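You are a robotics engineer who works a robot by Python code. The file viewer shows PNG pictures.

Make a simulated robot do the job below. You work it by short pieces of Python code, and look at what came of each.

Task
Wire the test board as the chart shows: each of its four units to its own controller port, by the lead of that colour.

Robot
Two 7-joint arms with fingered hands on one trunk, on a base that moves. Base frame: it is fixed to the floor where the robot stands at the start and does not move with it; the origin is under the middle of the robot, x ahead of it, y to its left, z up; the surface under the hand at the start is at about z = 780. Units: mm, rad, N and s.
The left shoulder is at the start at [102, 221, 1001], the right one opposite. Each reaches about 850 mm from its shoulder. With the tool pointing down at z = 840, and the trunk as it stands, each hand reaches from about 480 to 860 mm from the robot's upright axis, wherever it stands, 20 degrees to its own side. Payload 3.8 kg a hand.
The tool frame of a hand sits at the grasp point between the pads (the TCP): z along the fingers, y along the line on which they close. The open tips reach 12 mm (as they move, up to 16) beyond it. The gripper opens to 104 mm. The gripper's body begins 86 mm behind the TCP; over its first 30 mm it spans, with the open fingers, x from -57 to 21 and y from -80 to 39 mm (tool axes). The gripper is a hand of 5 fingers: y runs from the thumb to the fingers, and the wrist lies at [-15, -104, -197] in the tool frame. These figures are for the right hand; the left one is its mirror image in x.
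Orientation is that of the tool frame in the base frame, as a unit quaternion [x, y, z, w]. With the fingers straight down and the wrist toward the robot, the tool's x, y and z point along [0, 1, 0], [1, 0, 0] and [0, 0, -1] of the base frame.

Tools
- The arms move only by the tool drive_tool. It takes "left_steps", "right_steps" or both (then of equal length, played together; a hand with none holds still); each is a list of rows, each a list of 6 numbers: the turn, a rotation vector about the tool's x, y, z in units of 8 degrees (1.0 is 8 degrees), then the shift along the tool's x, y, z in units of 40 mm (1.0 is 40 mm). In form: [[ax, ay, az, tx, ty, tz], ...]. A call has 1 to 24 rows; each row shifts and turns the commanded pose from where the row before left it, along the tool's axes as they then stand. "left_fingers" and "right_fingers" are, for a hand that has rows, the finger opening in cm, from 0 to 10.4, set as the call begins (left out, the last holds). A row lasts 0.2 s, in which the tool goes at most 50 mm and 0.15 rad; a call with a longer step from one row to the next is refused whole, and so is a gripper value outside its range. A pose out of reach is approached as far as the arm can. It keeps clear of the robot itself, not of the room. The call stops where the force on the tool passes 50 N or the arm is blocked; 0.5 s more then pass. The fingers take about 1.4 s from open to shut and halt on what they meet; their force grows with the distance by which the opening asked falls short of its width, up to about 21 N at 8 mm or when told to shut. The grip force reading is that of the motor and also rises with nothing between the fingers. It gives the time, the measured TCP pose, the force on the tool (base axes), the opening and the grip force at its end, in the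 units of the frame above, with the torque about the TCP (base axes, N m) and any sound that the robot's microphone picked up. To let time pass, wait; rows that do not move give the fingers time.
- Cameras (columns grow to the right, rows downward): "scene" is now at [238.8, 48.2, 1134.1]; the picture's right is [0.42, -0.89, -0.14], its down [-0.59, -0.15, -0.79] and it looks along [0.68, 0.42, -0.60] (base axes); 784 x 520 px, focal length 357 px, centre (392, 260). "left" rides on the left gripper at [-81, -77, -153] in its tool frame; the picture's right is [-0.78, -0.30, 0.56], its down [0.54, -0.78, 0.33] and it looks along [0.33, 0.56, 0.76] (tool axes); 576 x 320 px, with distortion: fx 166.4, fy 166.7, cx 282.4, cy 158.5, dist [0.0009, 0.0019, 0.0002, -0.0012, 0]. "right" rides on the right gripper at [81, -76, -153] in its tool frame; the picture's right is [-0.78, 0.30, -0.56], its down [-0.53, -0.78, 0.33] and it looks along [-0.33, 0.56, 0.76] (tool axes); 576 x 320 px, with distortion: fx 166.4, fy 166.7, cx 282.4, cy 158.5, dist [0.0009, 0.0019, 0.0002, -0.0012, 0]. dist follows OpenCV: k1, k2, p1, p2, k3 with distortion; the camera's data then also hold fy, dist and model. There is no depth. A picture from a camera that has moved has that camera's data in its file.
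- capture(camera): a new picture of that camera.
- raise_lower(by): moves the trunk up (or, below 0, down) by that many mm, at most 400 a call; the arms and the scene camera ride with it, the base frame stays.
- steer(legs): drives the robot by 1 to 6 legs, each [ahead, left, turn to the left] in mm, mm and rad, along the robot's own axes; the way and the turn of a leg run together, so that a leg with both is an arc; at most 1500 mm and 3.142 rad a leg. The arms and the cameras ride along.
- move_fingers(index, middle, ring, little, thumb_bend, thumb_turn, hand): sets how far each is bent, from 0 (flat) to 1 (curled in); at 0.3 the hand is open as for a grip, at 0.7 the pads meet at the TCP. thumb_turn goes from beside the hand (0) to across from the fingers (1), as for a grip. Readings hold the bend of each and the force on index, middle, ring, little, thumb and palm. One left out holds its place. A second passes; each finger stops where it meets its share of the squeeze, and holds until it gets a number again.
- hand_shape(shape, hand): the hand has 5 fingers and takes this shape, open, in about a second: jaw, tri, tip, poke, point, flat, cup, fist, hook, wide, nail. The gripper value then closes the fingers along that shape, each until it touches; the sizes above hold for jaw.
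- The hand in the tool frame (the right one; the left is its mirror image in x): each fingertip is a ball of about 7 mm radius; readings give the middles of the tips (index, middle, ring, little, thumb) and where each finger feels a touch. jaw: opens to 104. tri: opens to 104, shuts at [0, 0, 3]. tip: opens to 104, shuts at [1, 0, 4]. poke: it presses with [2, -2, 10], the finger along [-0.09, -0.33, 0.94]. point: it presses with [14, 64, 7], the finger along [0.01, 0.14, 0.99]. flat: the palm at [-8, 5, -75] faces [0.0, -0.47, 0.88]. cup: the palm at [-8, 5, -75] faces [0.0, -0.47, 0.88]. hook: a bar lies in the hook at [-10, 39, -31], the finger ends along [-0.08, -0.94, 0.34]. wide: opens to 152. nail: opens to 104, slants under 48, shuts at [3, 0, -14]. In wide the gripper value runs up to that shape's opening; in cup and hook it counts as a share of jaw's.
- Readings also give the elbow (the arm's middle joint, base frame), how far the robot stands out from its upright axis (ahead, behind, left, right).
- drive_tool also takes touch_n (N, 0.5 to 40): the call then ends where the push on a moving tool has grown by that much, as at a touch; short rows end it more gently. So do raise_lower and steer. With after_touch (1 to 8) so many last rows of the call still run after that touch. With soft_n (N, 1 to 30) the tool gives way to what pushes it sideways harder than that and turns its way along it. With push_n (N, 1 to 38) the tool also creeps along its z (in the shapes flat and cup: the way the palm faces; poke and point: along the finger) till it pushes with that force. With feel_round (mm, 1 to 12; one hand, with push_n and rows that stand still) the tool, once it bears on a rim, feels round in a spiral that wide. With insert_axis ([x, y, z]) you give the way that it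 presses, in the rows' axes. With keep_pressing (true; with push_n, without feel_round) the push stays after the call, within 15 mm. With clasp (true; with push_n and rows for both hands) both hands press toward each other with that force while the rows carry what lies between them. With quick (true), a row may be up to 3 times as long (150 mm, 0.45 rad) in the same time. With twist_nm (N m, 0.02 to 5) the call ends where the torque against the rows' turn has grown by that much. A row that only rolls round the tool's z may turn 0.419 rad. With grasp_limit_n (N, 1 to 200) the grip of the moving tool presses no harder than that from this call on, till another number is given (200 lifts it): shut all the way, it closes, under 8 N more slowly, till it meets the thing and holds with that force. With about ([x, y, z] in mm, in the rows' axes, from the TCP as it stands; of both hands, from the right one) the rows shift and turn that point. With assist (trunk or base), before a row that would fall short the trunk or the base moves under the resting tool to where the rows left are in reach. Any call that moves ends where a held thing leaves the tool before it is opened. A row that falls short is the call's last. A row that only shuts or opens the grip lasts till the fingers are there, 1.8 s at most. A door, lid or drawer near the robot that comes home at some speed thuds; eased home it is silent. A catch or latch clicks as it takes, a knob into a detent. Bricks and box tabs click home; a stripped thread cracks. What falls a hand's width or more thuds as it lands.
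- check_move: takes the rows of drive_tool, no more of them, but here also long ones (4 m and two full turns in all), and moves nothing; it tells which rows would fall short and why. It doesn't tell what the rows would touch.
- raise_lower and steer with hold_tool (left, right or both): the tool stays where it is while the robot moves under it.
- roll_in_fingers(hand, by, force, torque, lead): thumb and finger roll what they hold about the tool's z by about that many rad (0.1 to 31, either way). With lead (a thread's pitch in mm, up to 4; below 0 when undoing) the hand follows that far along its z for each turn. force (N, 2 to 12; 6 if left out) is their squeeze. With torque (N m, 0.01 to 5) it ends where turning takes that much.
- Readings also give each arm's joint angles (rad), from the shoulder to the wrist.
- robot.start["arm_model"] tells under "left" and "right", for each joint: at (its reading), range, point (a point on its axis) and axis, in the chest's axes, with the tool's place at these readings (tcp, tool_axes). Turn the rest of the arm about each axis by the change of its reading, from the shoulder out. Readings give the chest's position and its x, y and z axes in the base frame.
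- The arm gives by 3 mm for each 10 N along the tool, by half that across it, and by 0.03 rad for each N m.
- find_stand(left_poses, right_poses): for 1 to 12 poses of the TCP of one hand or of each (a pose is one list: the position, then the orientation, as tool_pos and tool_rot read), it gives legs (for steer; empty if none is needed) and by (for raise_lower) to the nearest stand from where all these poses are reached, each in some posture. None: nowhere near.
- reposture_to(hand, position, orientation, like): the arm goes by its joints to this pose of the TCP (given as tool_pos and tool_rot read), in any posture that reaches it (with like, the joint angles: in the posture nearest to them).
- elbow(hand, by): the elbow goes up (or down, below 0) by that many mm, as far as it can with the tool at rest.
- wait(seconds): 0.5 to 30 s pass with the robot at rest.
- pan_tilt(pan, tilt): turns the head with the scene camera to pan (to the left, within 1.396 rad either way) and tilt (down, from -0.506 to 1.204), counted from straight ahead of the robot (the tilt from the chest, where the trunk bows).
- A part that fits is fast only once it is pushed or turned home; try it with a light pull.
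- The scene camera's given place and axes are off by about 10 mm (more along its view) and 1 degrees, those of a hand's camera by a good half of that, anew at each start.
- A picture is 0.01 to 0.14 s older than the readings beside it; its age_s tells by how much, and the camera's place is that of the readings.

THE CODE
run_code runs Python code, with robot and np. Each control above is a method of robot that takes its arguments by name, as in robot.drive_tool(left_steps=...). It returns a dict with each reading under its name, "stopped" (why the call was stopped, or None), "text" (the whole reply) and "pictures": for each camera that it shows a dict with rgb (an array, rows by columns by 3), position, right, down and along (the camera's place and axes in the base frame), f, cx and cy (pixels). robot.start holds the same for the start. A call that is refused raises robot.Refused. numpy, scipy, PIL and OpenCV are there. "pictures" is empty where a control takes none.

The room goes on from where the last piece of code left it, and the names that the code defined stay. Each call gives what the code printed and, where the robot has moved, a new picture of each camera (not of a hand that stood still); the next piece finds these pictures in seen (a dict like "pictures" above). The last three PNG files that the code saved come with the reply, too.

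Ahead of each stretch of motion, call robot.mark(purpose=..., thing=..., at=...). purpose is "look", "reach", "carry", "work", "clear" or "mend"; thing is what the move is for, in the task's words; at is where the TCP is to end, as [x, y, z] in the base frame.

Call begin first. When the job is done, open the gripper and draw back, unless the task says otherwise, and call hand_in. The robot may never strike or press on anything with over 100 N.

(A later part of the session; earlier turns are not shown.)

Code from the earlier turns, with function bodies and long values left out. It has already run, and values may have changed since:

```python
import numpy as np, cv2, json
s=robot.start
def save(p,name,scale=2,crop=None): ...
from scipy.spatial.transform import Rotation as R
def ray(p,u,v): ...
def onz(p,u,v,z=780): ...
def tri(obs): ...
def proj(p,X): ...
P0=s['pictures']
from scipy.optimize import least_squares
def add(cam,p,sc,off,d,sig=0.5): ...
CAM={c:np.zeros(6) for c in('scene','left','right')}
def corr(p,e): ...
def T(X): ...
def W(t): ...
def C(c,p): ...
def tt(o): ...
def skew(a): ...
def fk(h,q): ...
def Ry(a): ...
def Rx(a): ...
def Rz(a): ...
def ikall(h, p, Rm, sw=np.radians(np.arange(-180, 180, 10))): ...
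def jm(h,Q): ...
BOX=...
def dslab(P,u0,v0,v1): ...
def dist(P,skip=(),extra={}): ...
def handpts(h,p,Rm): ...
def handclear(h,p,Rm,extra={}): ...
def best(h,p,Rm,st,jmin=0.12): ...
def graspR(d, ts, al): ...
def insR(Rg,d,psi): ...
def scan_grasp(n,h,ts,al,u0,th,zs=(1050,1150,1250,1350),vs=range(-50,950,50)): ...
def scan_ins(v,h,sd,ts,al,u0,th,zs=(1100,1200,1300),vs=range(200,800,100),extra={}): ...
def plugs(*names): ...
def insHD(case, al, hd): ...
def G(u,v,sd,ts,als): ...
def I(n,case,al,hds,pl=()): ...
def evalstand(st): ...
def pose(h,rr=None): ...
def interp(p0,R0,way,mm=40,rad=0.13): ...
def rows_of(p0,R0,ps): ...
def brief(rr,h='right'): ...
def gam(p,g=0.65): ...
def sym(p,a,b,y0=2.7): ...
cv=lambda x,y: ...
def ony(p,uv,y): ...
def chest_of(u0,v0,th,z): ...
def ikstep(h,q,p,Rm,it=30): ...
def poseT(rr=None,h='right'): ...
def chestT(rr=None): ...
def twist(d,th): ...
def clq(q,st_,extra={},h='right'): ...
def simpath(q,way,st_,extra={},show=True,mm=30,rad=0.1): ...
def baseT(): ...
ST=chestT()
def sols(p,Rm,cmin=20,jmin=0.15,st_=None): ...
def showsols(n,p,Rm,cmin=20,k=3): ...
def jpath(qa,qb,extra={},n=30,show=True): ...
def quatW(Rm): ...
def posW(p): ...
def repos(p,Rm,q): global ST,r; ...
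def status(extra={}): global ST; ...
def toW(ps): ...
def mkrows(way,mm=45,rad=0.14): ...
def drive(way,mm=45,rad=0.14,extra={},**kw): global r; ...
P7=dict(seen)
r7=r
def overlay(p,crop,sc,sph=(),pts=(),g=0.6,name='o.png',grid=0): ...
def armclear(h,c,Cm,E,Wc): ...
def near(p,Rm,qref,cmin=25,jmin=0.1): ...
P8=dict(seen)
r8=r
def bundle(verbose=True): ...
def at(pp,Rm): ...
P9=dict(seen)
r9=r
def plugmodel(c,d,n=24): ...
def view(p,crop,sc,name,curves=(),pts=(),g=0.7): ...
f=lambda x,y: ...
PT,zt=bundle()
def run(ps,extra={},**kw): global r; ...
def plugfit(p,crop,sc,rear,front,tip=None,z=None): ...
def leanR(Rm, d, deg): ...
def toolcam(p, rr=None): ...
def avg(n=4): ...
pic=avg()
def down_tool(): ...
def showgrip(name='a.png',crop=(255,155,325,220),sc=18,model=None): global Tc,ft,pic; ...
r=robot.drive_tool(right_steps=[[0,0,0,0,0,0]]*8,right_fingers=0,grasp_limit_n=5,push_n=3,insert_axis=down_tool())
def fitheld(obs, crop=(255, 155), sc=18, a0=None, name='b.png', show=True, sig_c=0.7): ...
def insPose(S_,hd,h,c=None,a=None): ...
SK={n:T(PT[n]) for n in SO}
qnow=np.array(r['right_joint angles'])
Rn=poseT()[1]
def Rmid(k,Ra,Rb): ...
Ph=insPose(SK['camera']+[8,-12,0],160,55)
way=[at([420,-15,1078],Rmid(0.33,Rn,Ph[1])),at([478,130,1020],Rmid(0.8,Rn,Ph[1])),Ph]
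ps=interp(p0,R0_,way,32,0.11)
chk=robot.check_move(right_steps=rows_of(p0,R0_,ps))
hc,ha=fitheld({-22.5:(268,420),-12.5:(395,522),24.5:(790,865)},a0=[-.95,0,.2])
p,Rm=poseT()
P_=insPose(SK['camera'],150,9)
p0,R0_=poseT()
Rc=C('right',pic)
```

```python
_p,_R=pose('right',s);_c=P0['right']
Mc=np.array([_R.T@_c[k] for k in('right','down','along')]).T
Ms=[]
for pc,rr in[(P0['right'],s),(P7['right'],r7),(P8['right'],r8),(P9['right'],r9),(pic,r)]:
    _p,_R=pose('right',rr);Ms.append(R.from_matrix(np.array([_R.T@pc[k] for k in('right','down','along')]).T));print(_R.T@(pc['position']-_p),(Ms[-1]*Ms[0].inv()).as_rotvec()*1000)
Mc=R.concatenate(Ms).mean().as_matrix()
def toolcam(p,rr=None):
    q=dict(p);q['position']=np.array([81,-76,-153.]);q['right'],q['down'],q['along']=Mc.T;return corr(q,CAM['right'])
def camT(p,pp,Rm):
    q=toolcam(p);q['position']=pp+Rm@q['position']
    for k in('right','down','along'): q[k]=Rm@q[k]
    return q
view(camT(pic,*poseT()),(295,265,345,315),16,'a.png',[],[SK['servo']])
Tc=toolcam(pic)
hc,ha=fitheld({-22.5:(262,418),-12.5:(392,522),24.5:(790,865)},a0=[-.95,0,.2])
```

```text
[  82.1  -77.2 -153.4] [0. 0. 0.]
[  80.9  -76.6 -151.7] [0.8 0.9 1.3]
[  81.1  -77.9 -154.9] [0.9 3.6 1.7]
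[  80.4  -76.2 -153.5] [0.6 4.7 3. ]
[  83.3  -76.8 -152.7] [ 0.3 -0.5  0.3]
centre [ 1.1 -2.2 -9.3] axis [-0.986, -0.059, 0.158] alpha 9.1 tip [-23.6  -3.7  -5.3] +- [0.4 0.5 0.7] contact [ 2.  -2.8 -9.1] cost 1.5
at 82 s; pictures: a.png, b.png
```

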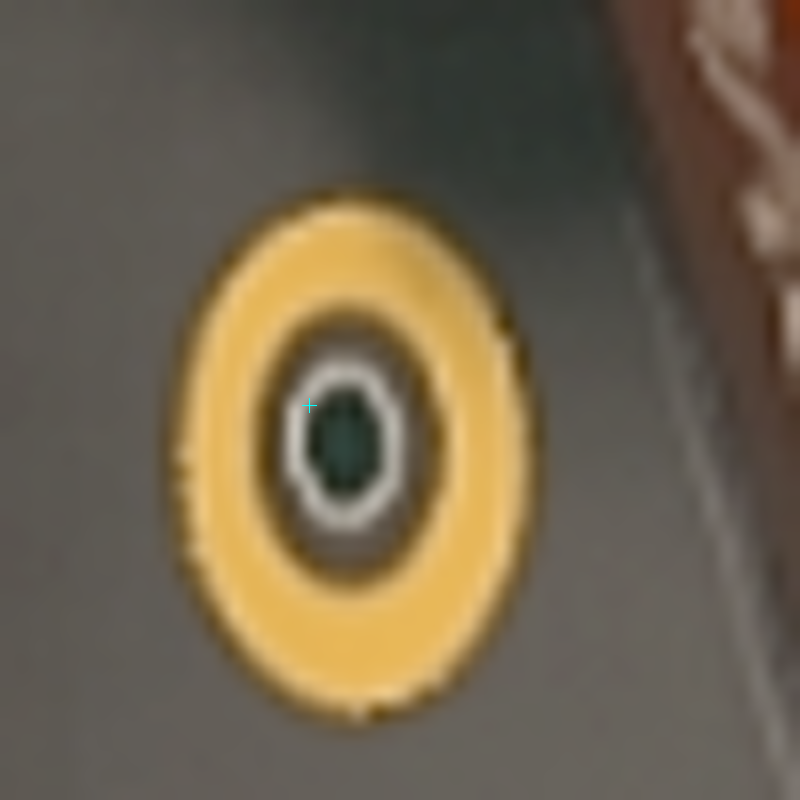

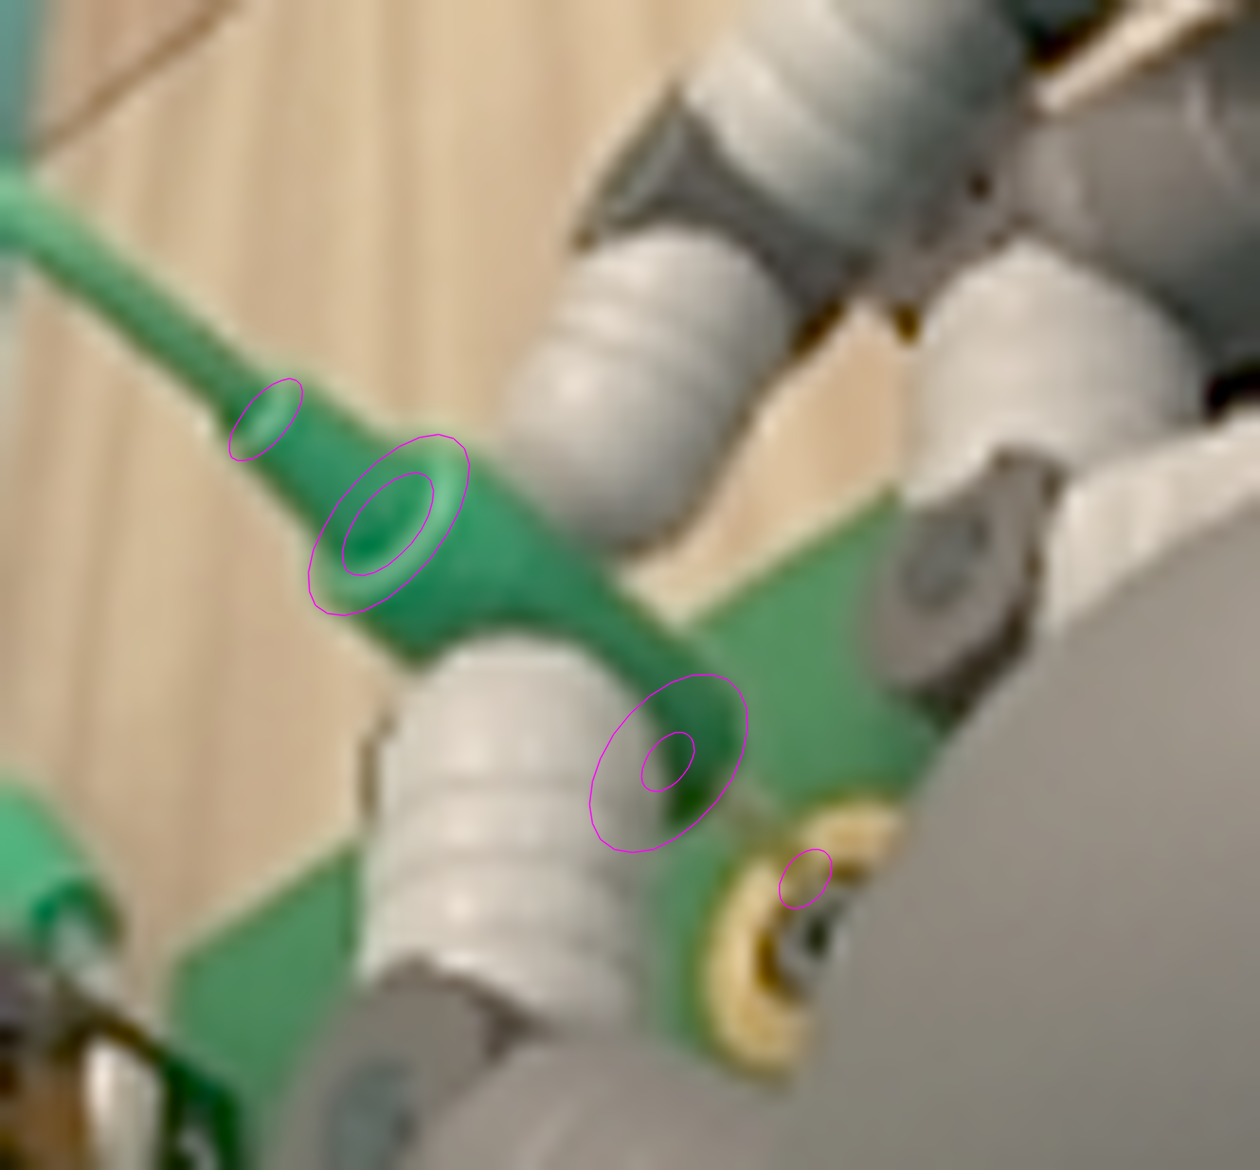

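```python
def locate(obs,sig=2.0):
    # obs: {socket: (u,v) in the full picture}; returns the refined tool pose in the table frame
    p0,R0_=poseT()
    def f(x):
        cam=camT(pic,p0+x[:3],R.from_rotvec(x[3:]/1000).as_matrix()@R0_)
        return np.r_[np.ravel([(proj(cam,SK[n])-uv)/0.35 for n,uv in obs.items()]),x[:3]/sig,x[3:]/4]
    o=least_squares(f,np.zeros(6));print('shift',o.x,'res',o.fun[:-6]*.35)
    return p0+o.x[:3],R.from_rotvec(o.x[3:]/1000).as_matrix()@R0_
pe,Re=locate({'camera':(255+820/18,155+938/18),'servo':(295+345/16,265+443/16)})
print('tip - socket',pe+Re@(hc+26*ha)-SK['camera'],'axis',(Re@ha).round(3).tolist())
```

```text
shift [ 0.1 -1.   2.2  0.2  0.  -0.8] res [ 0.  -0.1 -0.1  0. ]
tip - socket [-3.4  1.6  6.4] axis [-0.002, 0.013, -1.0]
at 82 s; pictures: none, as the robot has not moved
```

```python
def rel(steps,extra={},**kw):
    # steps: displacements in the table frame, each optionally with a turn (rotvec, table frame, rad) about the plug's middle
    global r
    p0,R0_=poseT();ps=[];p,Rm=p0,R0_
    for st_ in steps:
        d=np.array(st_[:3],float);Rn_=Rm if len(st_)==3 else R.from_rotvec(st_[3:]).as_matrix()@Rm
        p=p+d+Rm@hc-Rn_@hc;Rm=Rn_;ps.append((p,Rm))
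    r=robot.drive_tool(right_steps=rows_of(p0,R0_,ps),**kw);status(extra)
    p1,R1_=poseT();print('   moved',p1-p0,'tip z %.1f'%(p1+R1_@(hc+26*ha))[2],'touch',r.get('right_touch'))
robot.mark(purpose="work",thing="green plug into the CAMERA socket",at=posW(pe+[3.4,-1.6,-20]))
rel([(1.7,-0.8,-1.2),(1.7,-0.8,-1.2)]+[(0,0,-1)]*10,touch_n=2.5);showgrip('a.png')
```

```text
stop: stopped in row 12 (right hand): the force on the tool changed by as much as was asked; the commanded pose now lies on the row's line, as far along as the tool got t 84.8 tcpT [441.9 264.2 838.9] z-axis [0.85, -0.49, -0.17] F [1.  0.4 1.4] w 5.5 grip 10.6 [10.4, 0.0, 0.1, 0.1, 10.9, 0.0]
   q [0.075, 1.487, -1.358, 1.546, 0.927, -1.679, -1.798] elbow [ 293.2  386.4 1173.9] armcl 20 hand 2 ('board', 10) chest [-211.6  458.9 1228. ]
   ['stops so far: 1', "stopped in row 12 (right hand): the force on the tool changed by as much as was asked; the commanded pose now lies on the row's line, as far along as the tool got"]
   moved [ 5.  -2.8 -8.9] tip z 815.4 touch [[1.2, 2.7, -10.2], None, None, None, [2.1, -8.0, -10.4]]
tips [  4.1   8.3 -13.8] [  2.8 -13.3 -14.8] dist 21.7 {'right_touch': [[1.2, 2.7, -10.2], None, None, None, [2.1, -8.0, -10.4]]}
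at 85 s; pictures: scene, right, a.png
```

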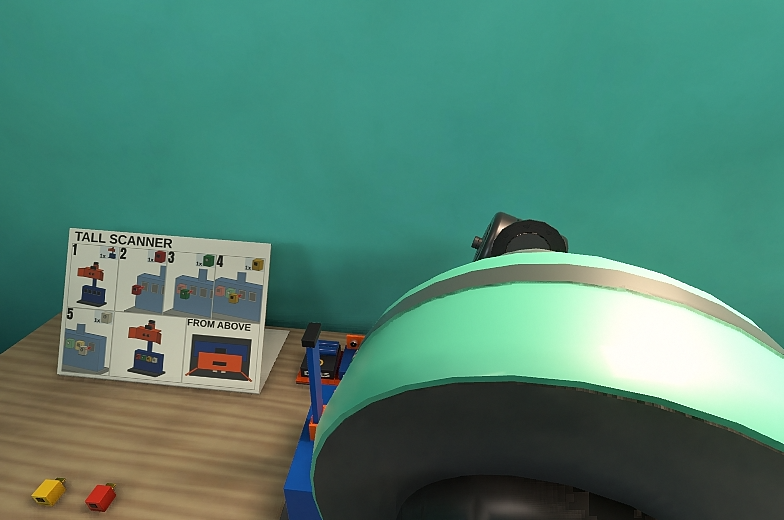

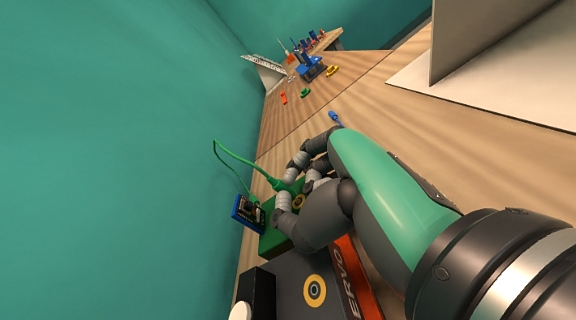

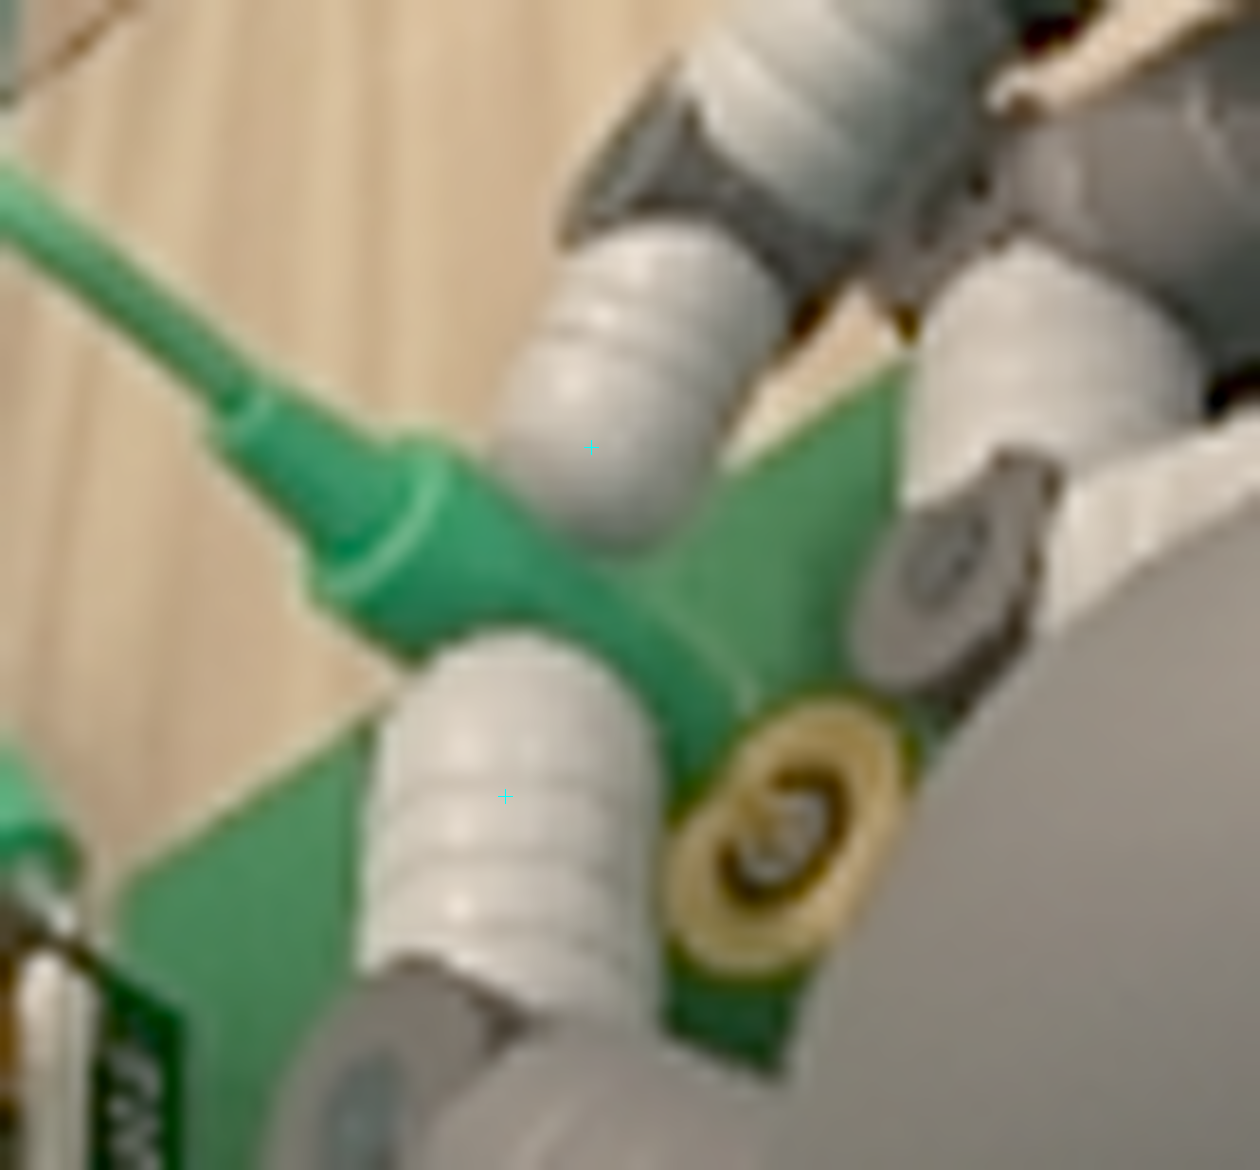

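```python
rel([(0,0,-1)]*7+[(0,0,0)]*2,touch_n=11);showgrip('a.png')
```

```text
stop: None t 86.8 tcpT [440.9 263.9 834.7] z-axis [0.86, -0.49, -0.16] F [-0.2  0.5  7.9] w 4.5 grip 17.9 [16.0, 0.0, 0.0, 0.0, 17.3, 0.0]
   q [0.075, 1.47, -1.358, 1.524, 0.922, -1.679, -1.798] elbow [ 292.1  386.8 1168.4] armcl 18 hand 2 ('board', 10) chest [-213.   460.2 1230.1]
   ['stops so far: 1']
   moved [-1.  -0.2 -4.2] tip z 811.2 touch [[1.2, 2.8, -9.9], None, None, None, [2.5, -7.7, -8.4]]
tips [  4.1   8.3 -13.8] [  3.7 -13.2 -14.2] dist 21.5 {'right_touch': [[1.2, 2.8, -9.9], None, None, None, [2.5, -7.7, -8.4]]}
at 87 s; pictures: scene, right, a.png
```

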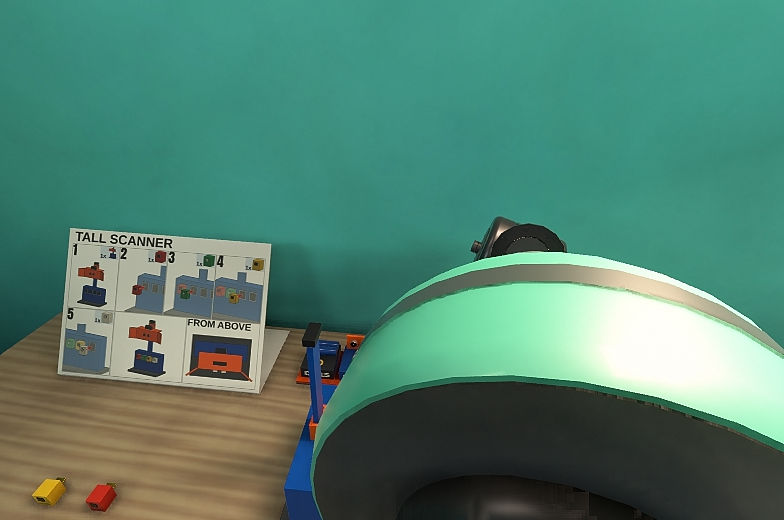

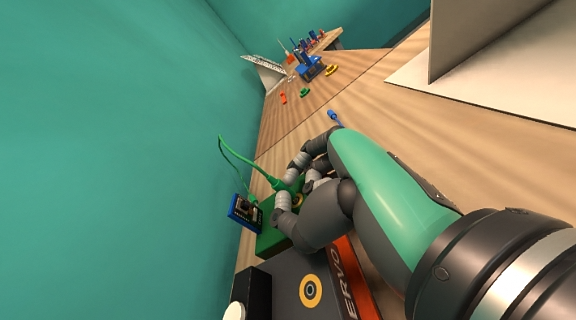

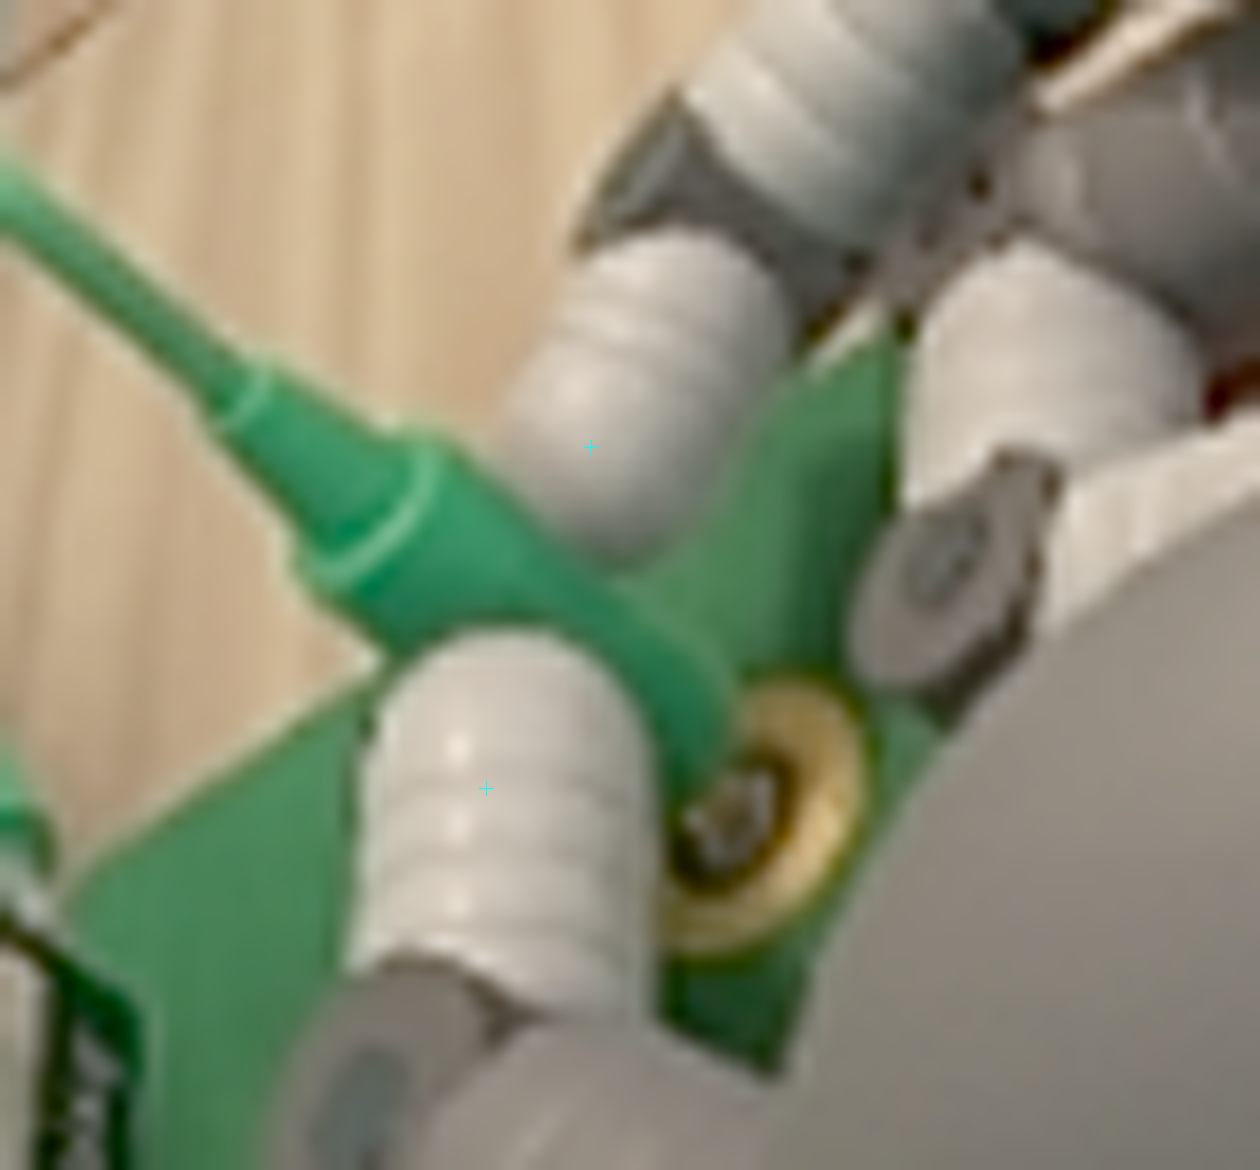

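```python
ax=np.cross([np.cos(np.radians(150)),np.sin(np.radians(150)),0],[0,0,1.])
rel([(0,0,-1.2,*(ax*np.radians(1.2)))]*6+[(0,0,-1)]*3+[(0,0,0)]*2,touch_n=10);showgrip('a.png')
```

```text
stop: None t 89.2 tcpT [440.1 264.5 826.6] z-axis [0.83, -0.48, -0.28] F [-1.9  2.4 13.7] w 5.1 grip 17.9 [18.0, 0.0, 0.0, 0.1, 21.6, 0.1]
   q [0.068, 1.522, -1.354, 1.574, 0.951, -1.58, -1.871] elbow [ 294.4  386.5 1182.7] armcl 32 hand -3 ('board', 9) chest [-214.1  459.4 1228.7]
   ['stops so far: 1']
   moved [-0.8  0.6 -8.1] tip z 804.4 touch [[0.6, 3.6, -10.5], None, None, None, [4.4, -8.2, -10.4]]
tips [  4.1   8.3 -13.8] [  4.9 -13.1 -15.3] dist 21.5 {'right_touch': [[0.6, 3.6, -10.5], None, None, None, [4.4, -8.2, -10.4]]}
at 89 s; pictures: scene, right, a.png
```

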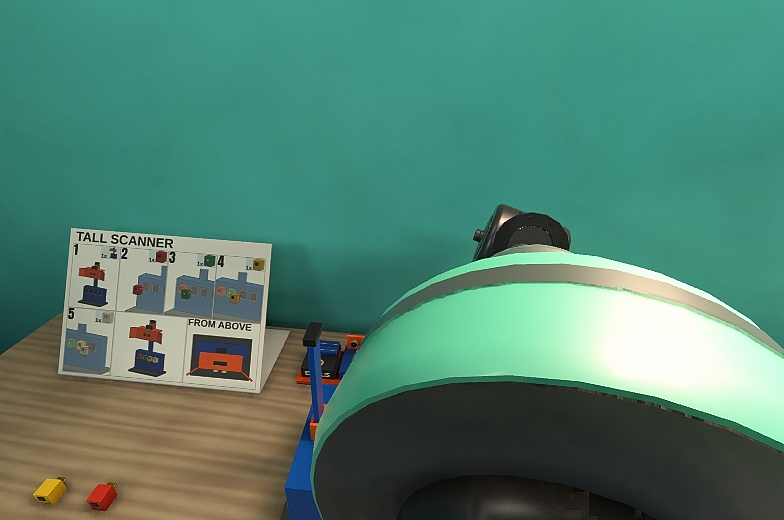

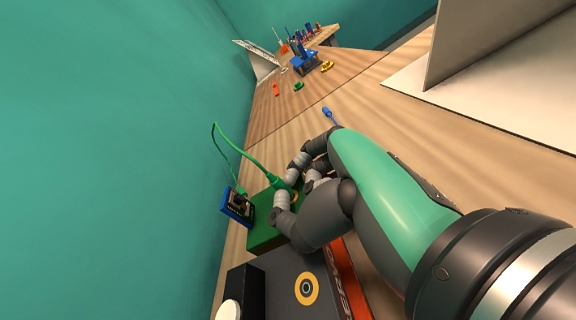

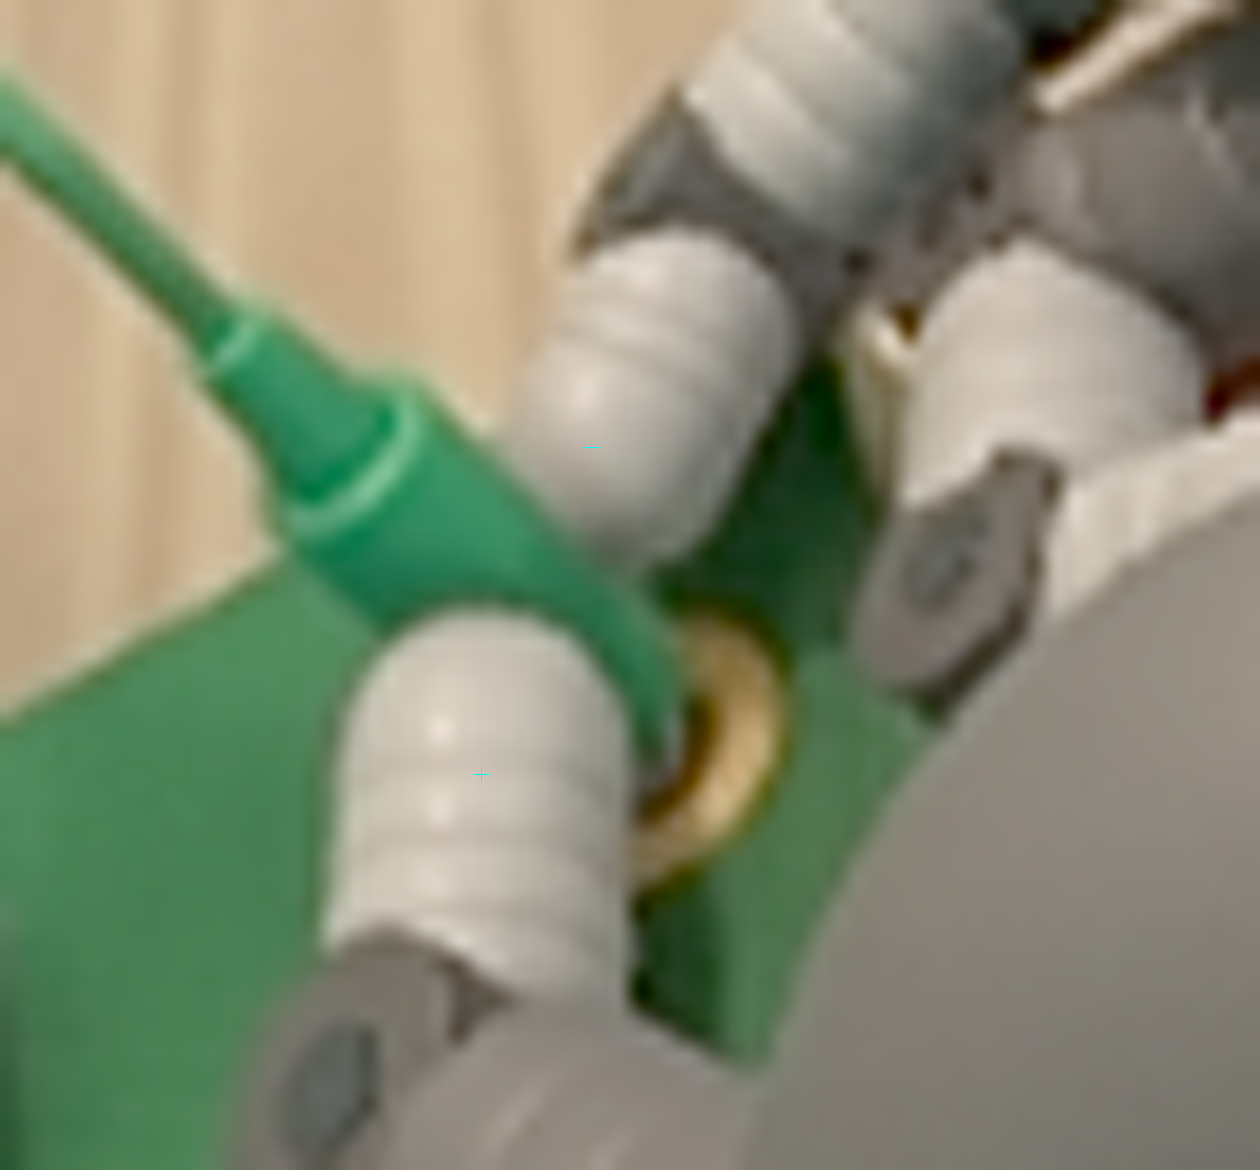

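```python
def ringpts(S_,rad,n=40): t=np.linspace(0,2*np.pi,n);return S_+rad*np.c_[np.cos(t),np.sin(t),0*t]
def seatview(n,h,name,pe,Re,crop=(255,155,325,220),sc=18):
    view(camT(pic,pe,Re),crop,sc,name,plugmodel(SK[n]+[0,0,h+12.5],[0,0,-1])+[ringpts(SK[n],9)],g=0.55)
def ringcentre(p,uv,w=16):
    x0,y0=int(uv[0]-w),int(uv[1]-w);x0=max(x0,0);y0=max(y0,0);im=cv2.resize(p['rgb'][y0:y0+2*w,x0:x0+2*w],None,fx=8,fy=8,interpolation=cv2.INTER_CUBIC).astype(float)
    m=((im[...,0]-im[...,2])/(im[...,0]+1)>0.45)&(im[...,1]/(im[...,0]+1)>0.6)&(im[...,0]>70)
    cs,hi=cv2.findContours(m.astype(np.uint8),cv2.RETR_CCOMP,cv2.CHAIN_APPROX_NONE)
    inner=[c for c,h in zip(cs,hi[0]) if h[3]>=0 and len(c)>20];c=max(inner,key=len);e=cv2.fitEllipse(c)
    return np.array([x0+(e[0][0]+.5)/8,y0+(e[0][1]+.5)/8])
uvs=ringcentre(pic,(306,289),22);print(uvs)
pe,Re=locate({'servo':uvs,'camera':(255+655/18,155+752/18)});seatview('camera',2,'b.png',pe,Re)
rel([(0,0,-0.8)]*6+[(0,0,0)]*2,touch_n=7);showgrip('a.png')
```

```text
[306.3 288. ]
shift [ 1.  -0.9  0.6 -1.4 -0.   3.1] res [ 0.2 -0.1 -0.4  0.1]
stop: None t 91.0 tcpT [441.8 264.3 822.8] z-axis [0.83, -0.48, -0.28] F [-0.3  2.9 17. ] w 5.1 grip 17.7 [18.1, 0.0, 0.1, 0.0, 22.9, 0.0]
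   q [0.068, 1.506, -1.354, 1.559, 0.948, -1.58, -1.871] elbow [ 295.5  384.3 1177.2] armcl 27 hand -6 ('board', 9) chest [-214.1  459.4 1228.7]
   ['heard: snap', 'stops so far: 1']
   moved [ 1.7 -0.2 -3.8] tip z 800.5 touch [[1.0, 2.9, -10.2], None, None, None, [3.9, -8.0, -10.6]]
tips [  4.1   8.3 -13.8] [  4.9 -13.1 -15.3] dist 21.5 {'right_touch': [[1.0, 2.9, -10.2], None, None, None, [3.9, -8.0, -10.6]]}
at 91 s; pictures: scene, right, b.png, a.png
```

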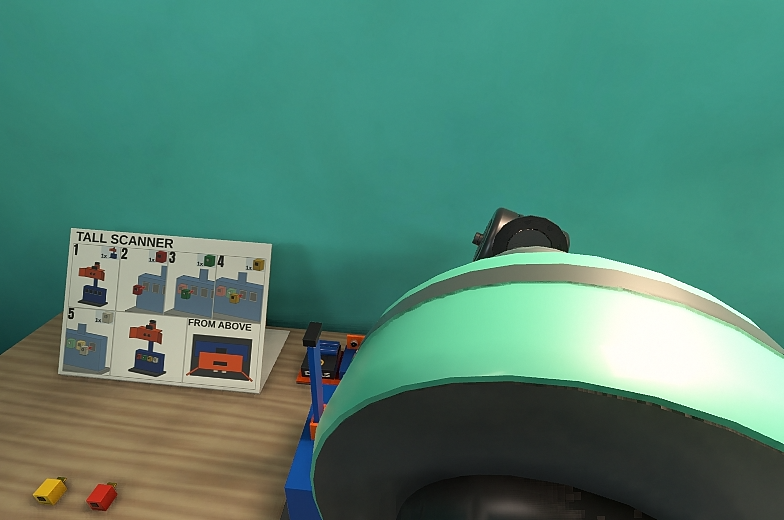

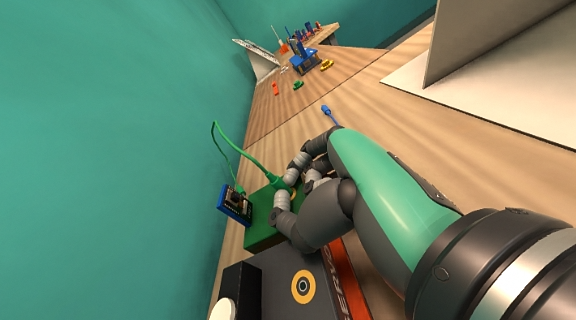

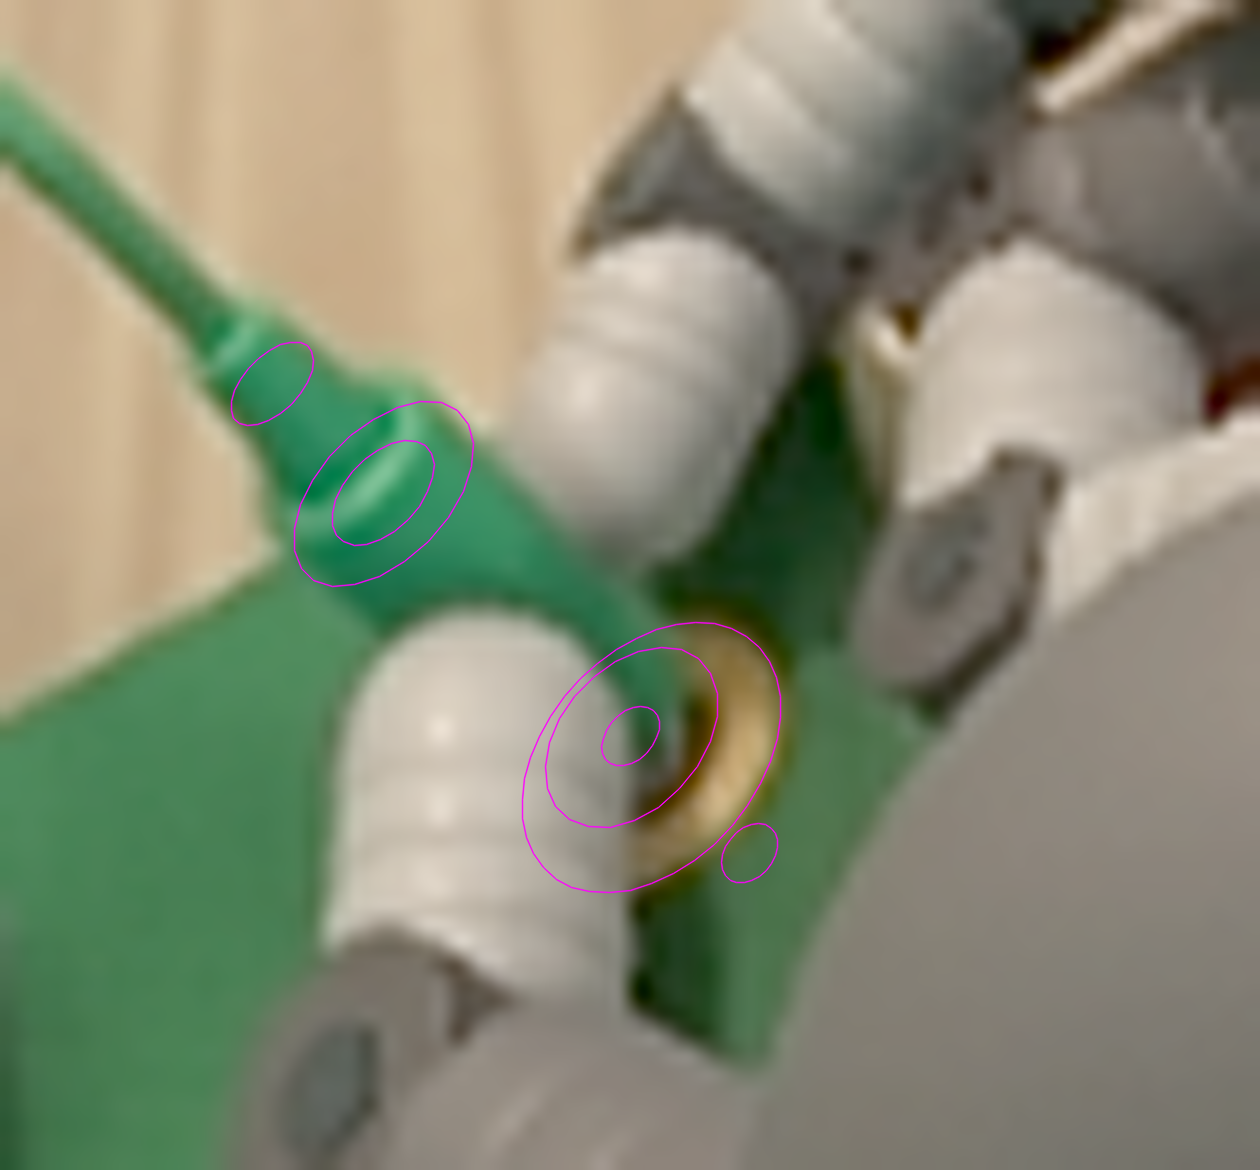

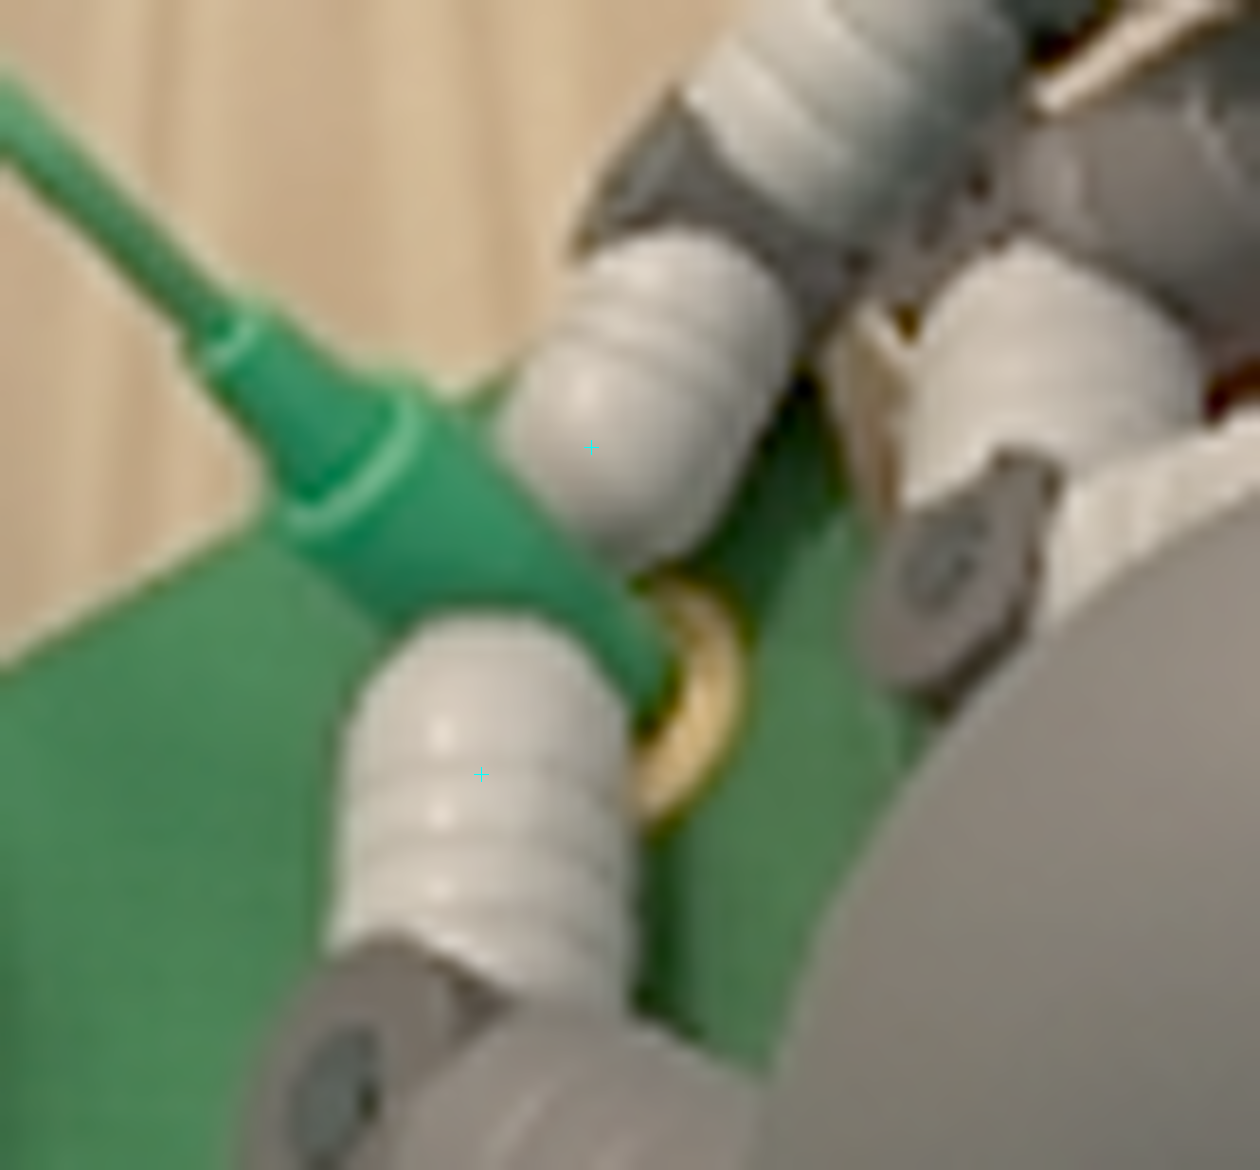

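```python
uvs=ringcentre(pic,(303,286),22)
pe,Re=locate({'servo':uvs,'camera':(255+612/18,155+708/18)});seatview('camera',0,'b.png',pe,Re)
rel([(0,0,1.5)]*4+[(0,0,0.5)]*2+[(0,0,0)]*2);showgrip('a.png')
```

```text
shift [-0.3 -0.8 -0.4 -0.4 -0.   1.1] res [ 0.1 -0.  -0.1  0. ]
stop: None t 92.7 tcpT [440.1 265.7 823.8] z-axis [0.83, -0.48, -0.29] F [-0.   2.5  2.8] w 4.8 grip 18.0 [17.0, 0.1, 0.1, 0.1, 22.9, 0.0]
   q [0.066, 1.518, -1.353, 1.573, 0.951, -1.576, -1.869] elbow [ 293.   381.9 1181.3] armcl 30 hand -5 ('board', 9) chest [-213.1  459.  1229.3]
   ['stops so far: 1']
   moved [-1.8  1.5  1. ] tip z 801.6 touch [[0.5, 3.0, -10.5], None, None, None, [1.0, -8.5, -8.9]]
tips [  4.1   8.3 -13.8] [  2.6 -13.7 -15. ] dist 22.1 {'right_touch': [[0.5, 3.0, -10.5], None, None, None, [1.0, -8.5, -8.9]]}
at 93 s; pictures: scene, b.png, a.png
```

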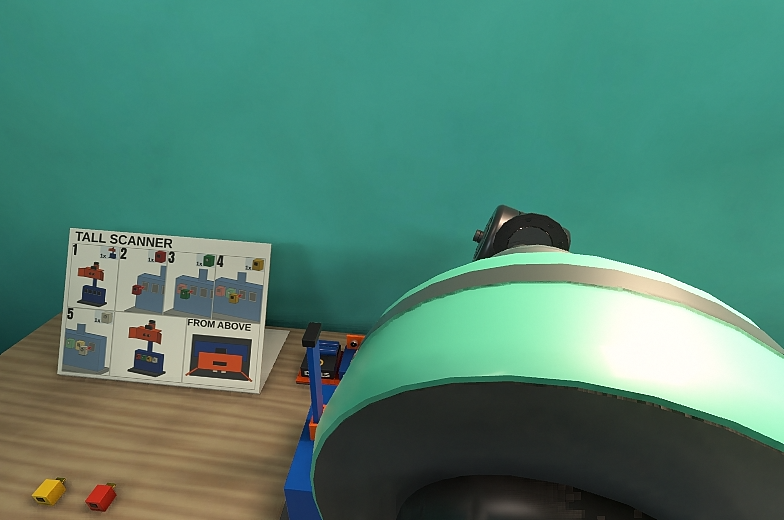

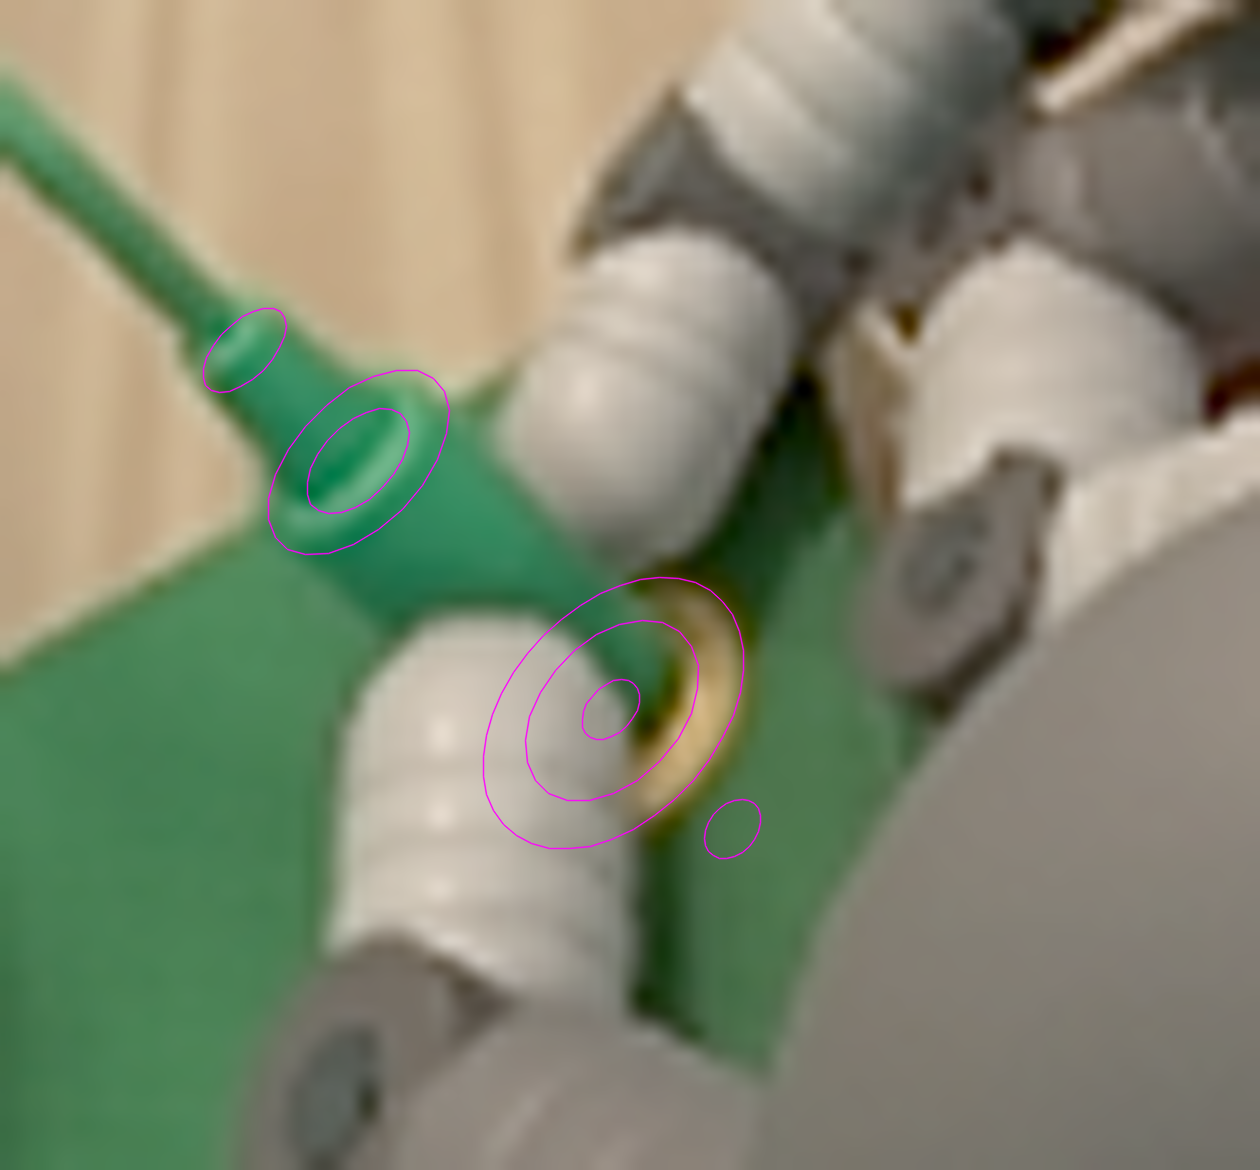

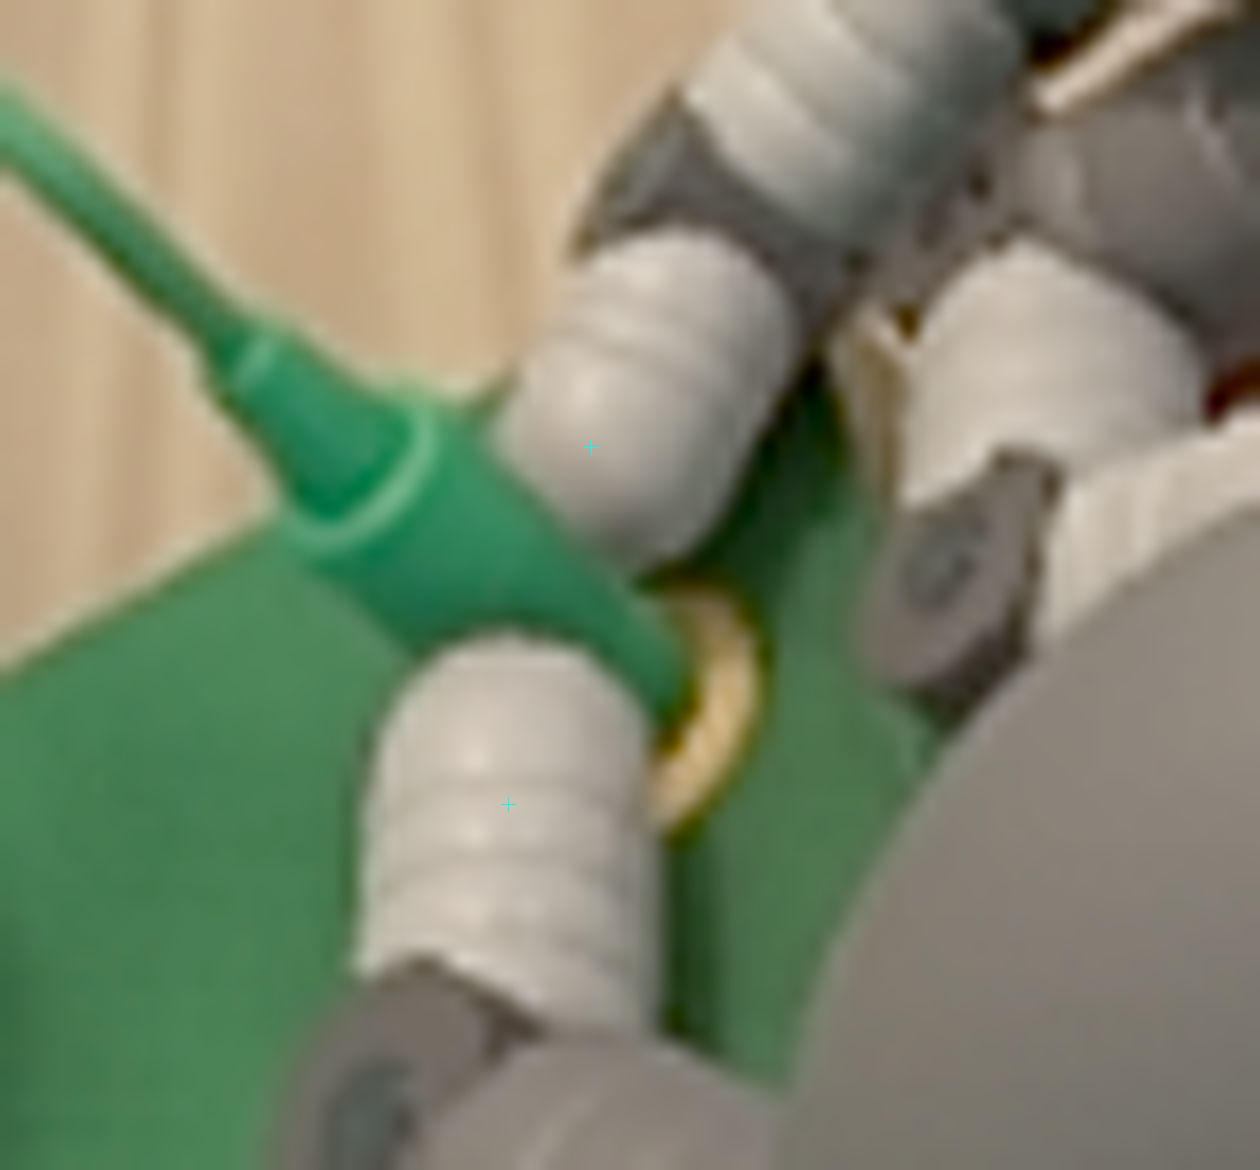

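```python
rel([(0,0,1)]*3+[(0,0,0)]*2);showgrip('a.png')
```

```text
stop: None t 93.8 tcpT [440.9 264.1 825.4] z-axis [0.83, -0.48, -0.29] F [ 2.7  2.5 -1.1] w 4.4 grip 18.2 [15.8, 0.0, 0.0, 0.0, 23.8, 0.1]
   q [0.066, 1.527, -1.353, 1.585, 0.953, -1.574, -1.868] elbow [ 295.7  383.6 1184.5] armcl 32 hand -5 ('board', 9) chest [-211.   458.8 1228.8]
   ['stops so far: 1']
   moved [ 0.8 -1.6  1.6] tip z 803.3 touch [[1.2, 3.6, -9.4], None, None, None, [0.0, -8.1, -9.1]]
tips [  4.2   8.5 -13.3] [  1.7 -12.1 -14.5] dist 20.8 {'right_touch': [[1.2, 3.6, -9.4], None, None, None, [0.0, -8.1, -9.1]]}
at 94 s; pictures: scene, a.png
```

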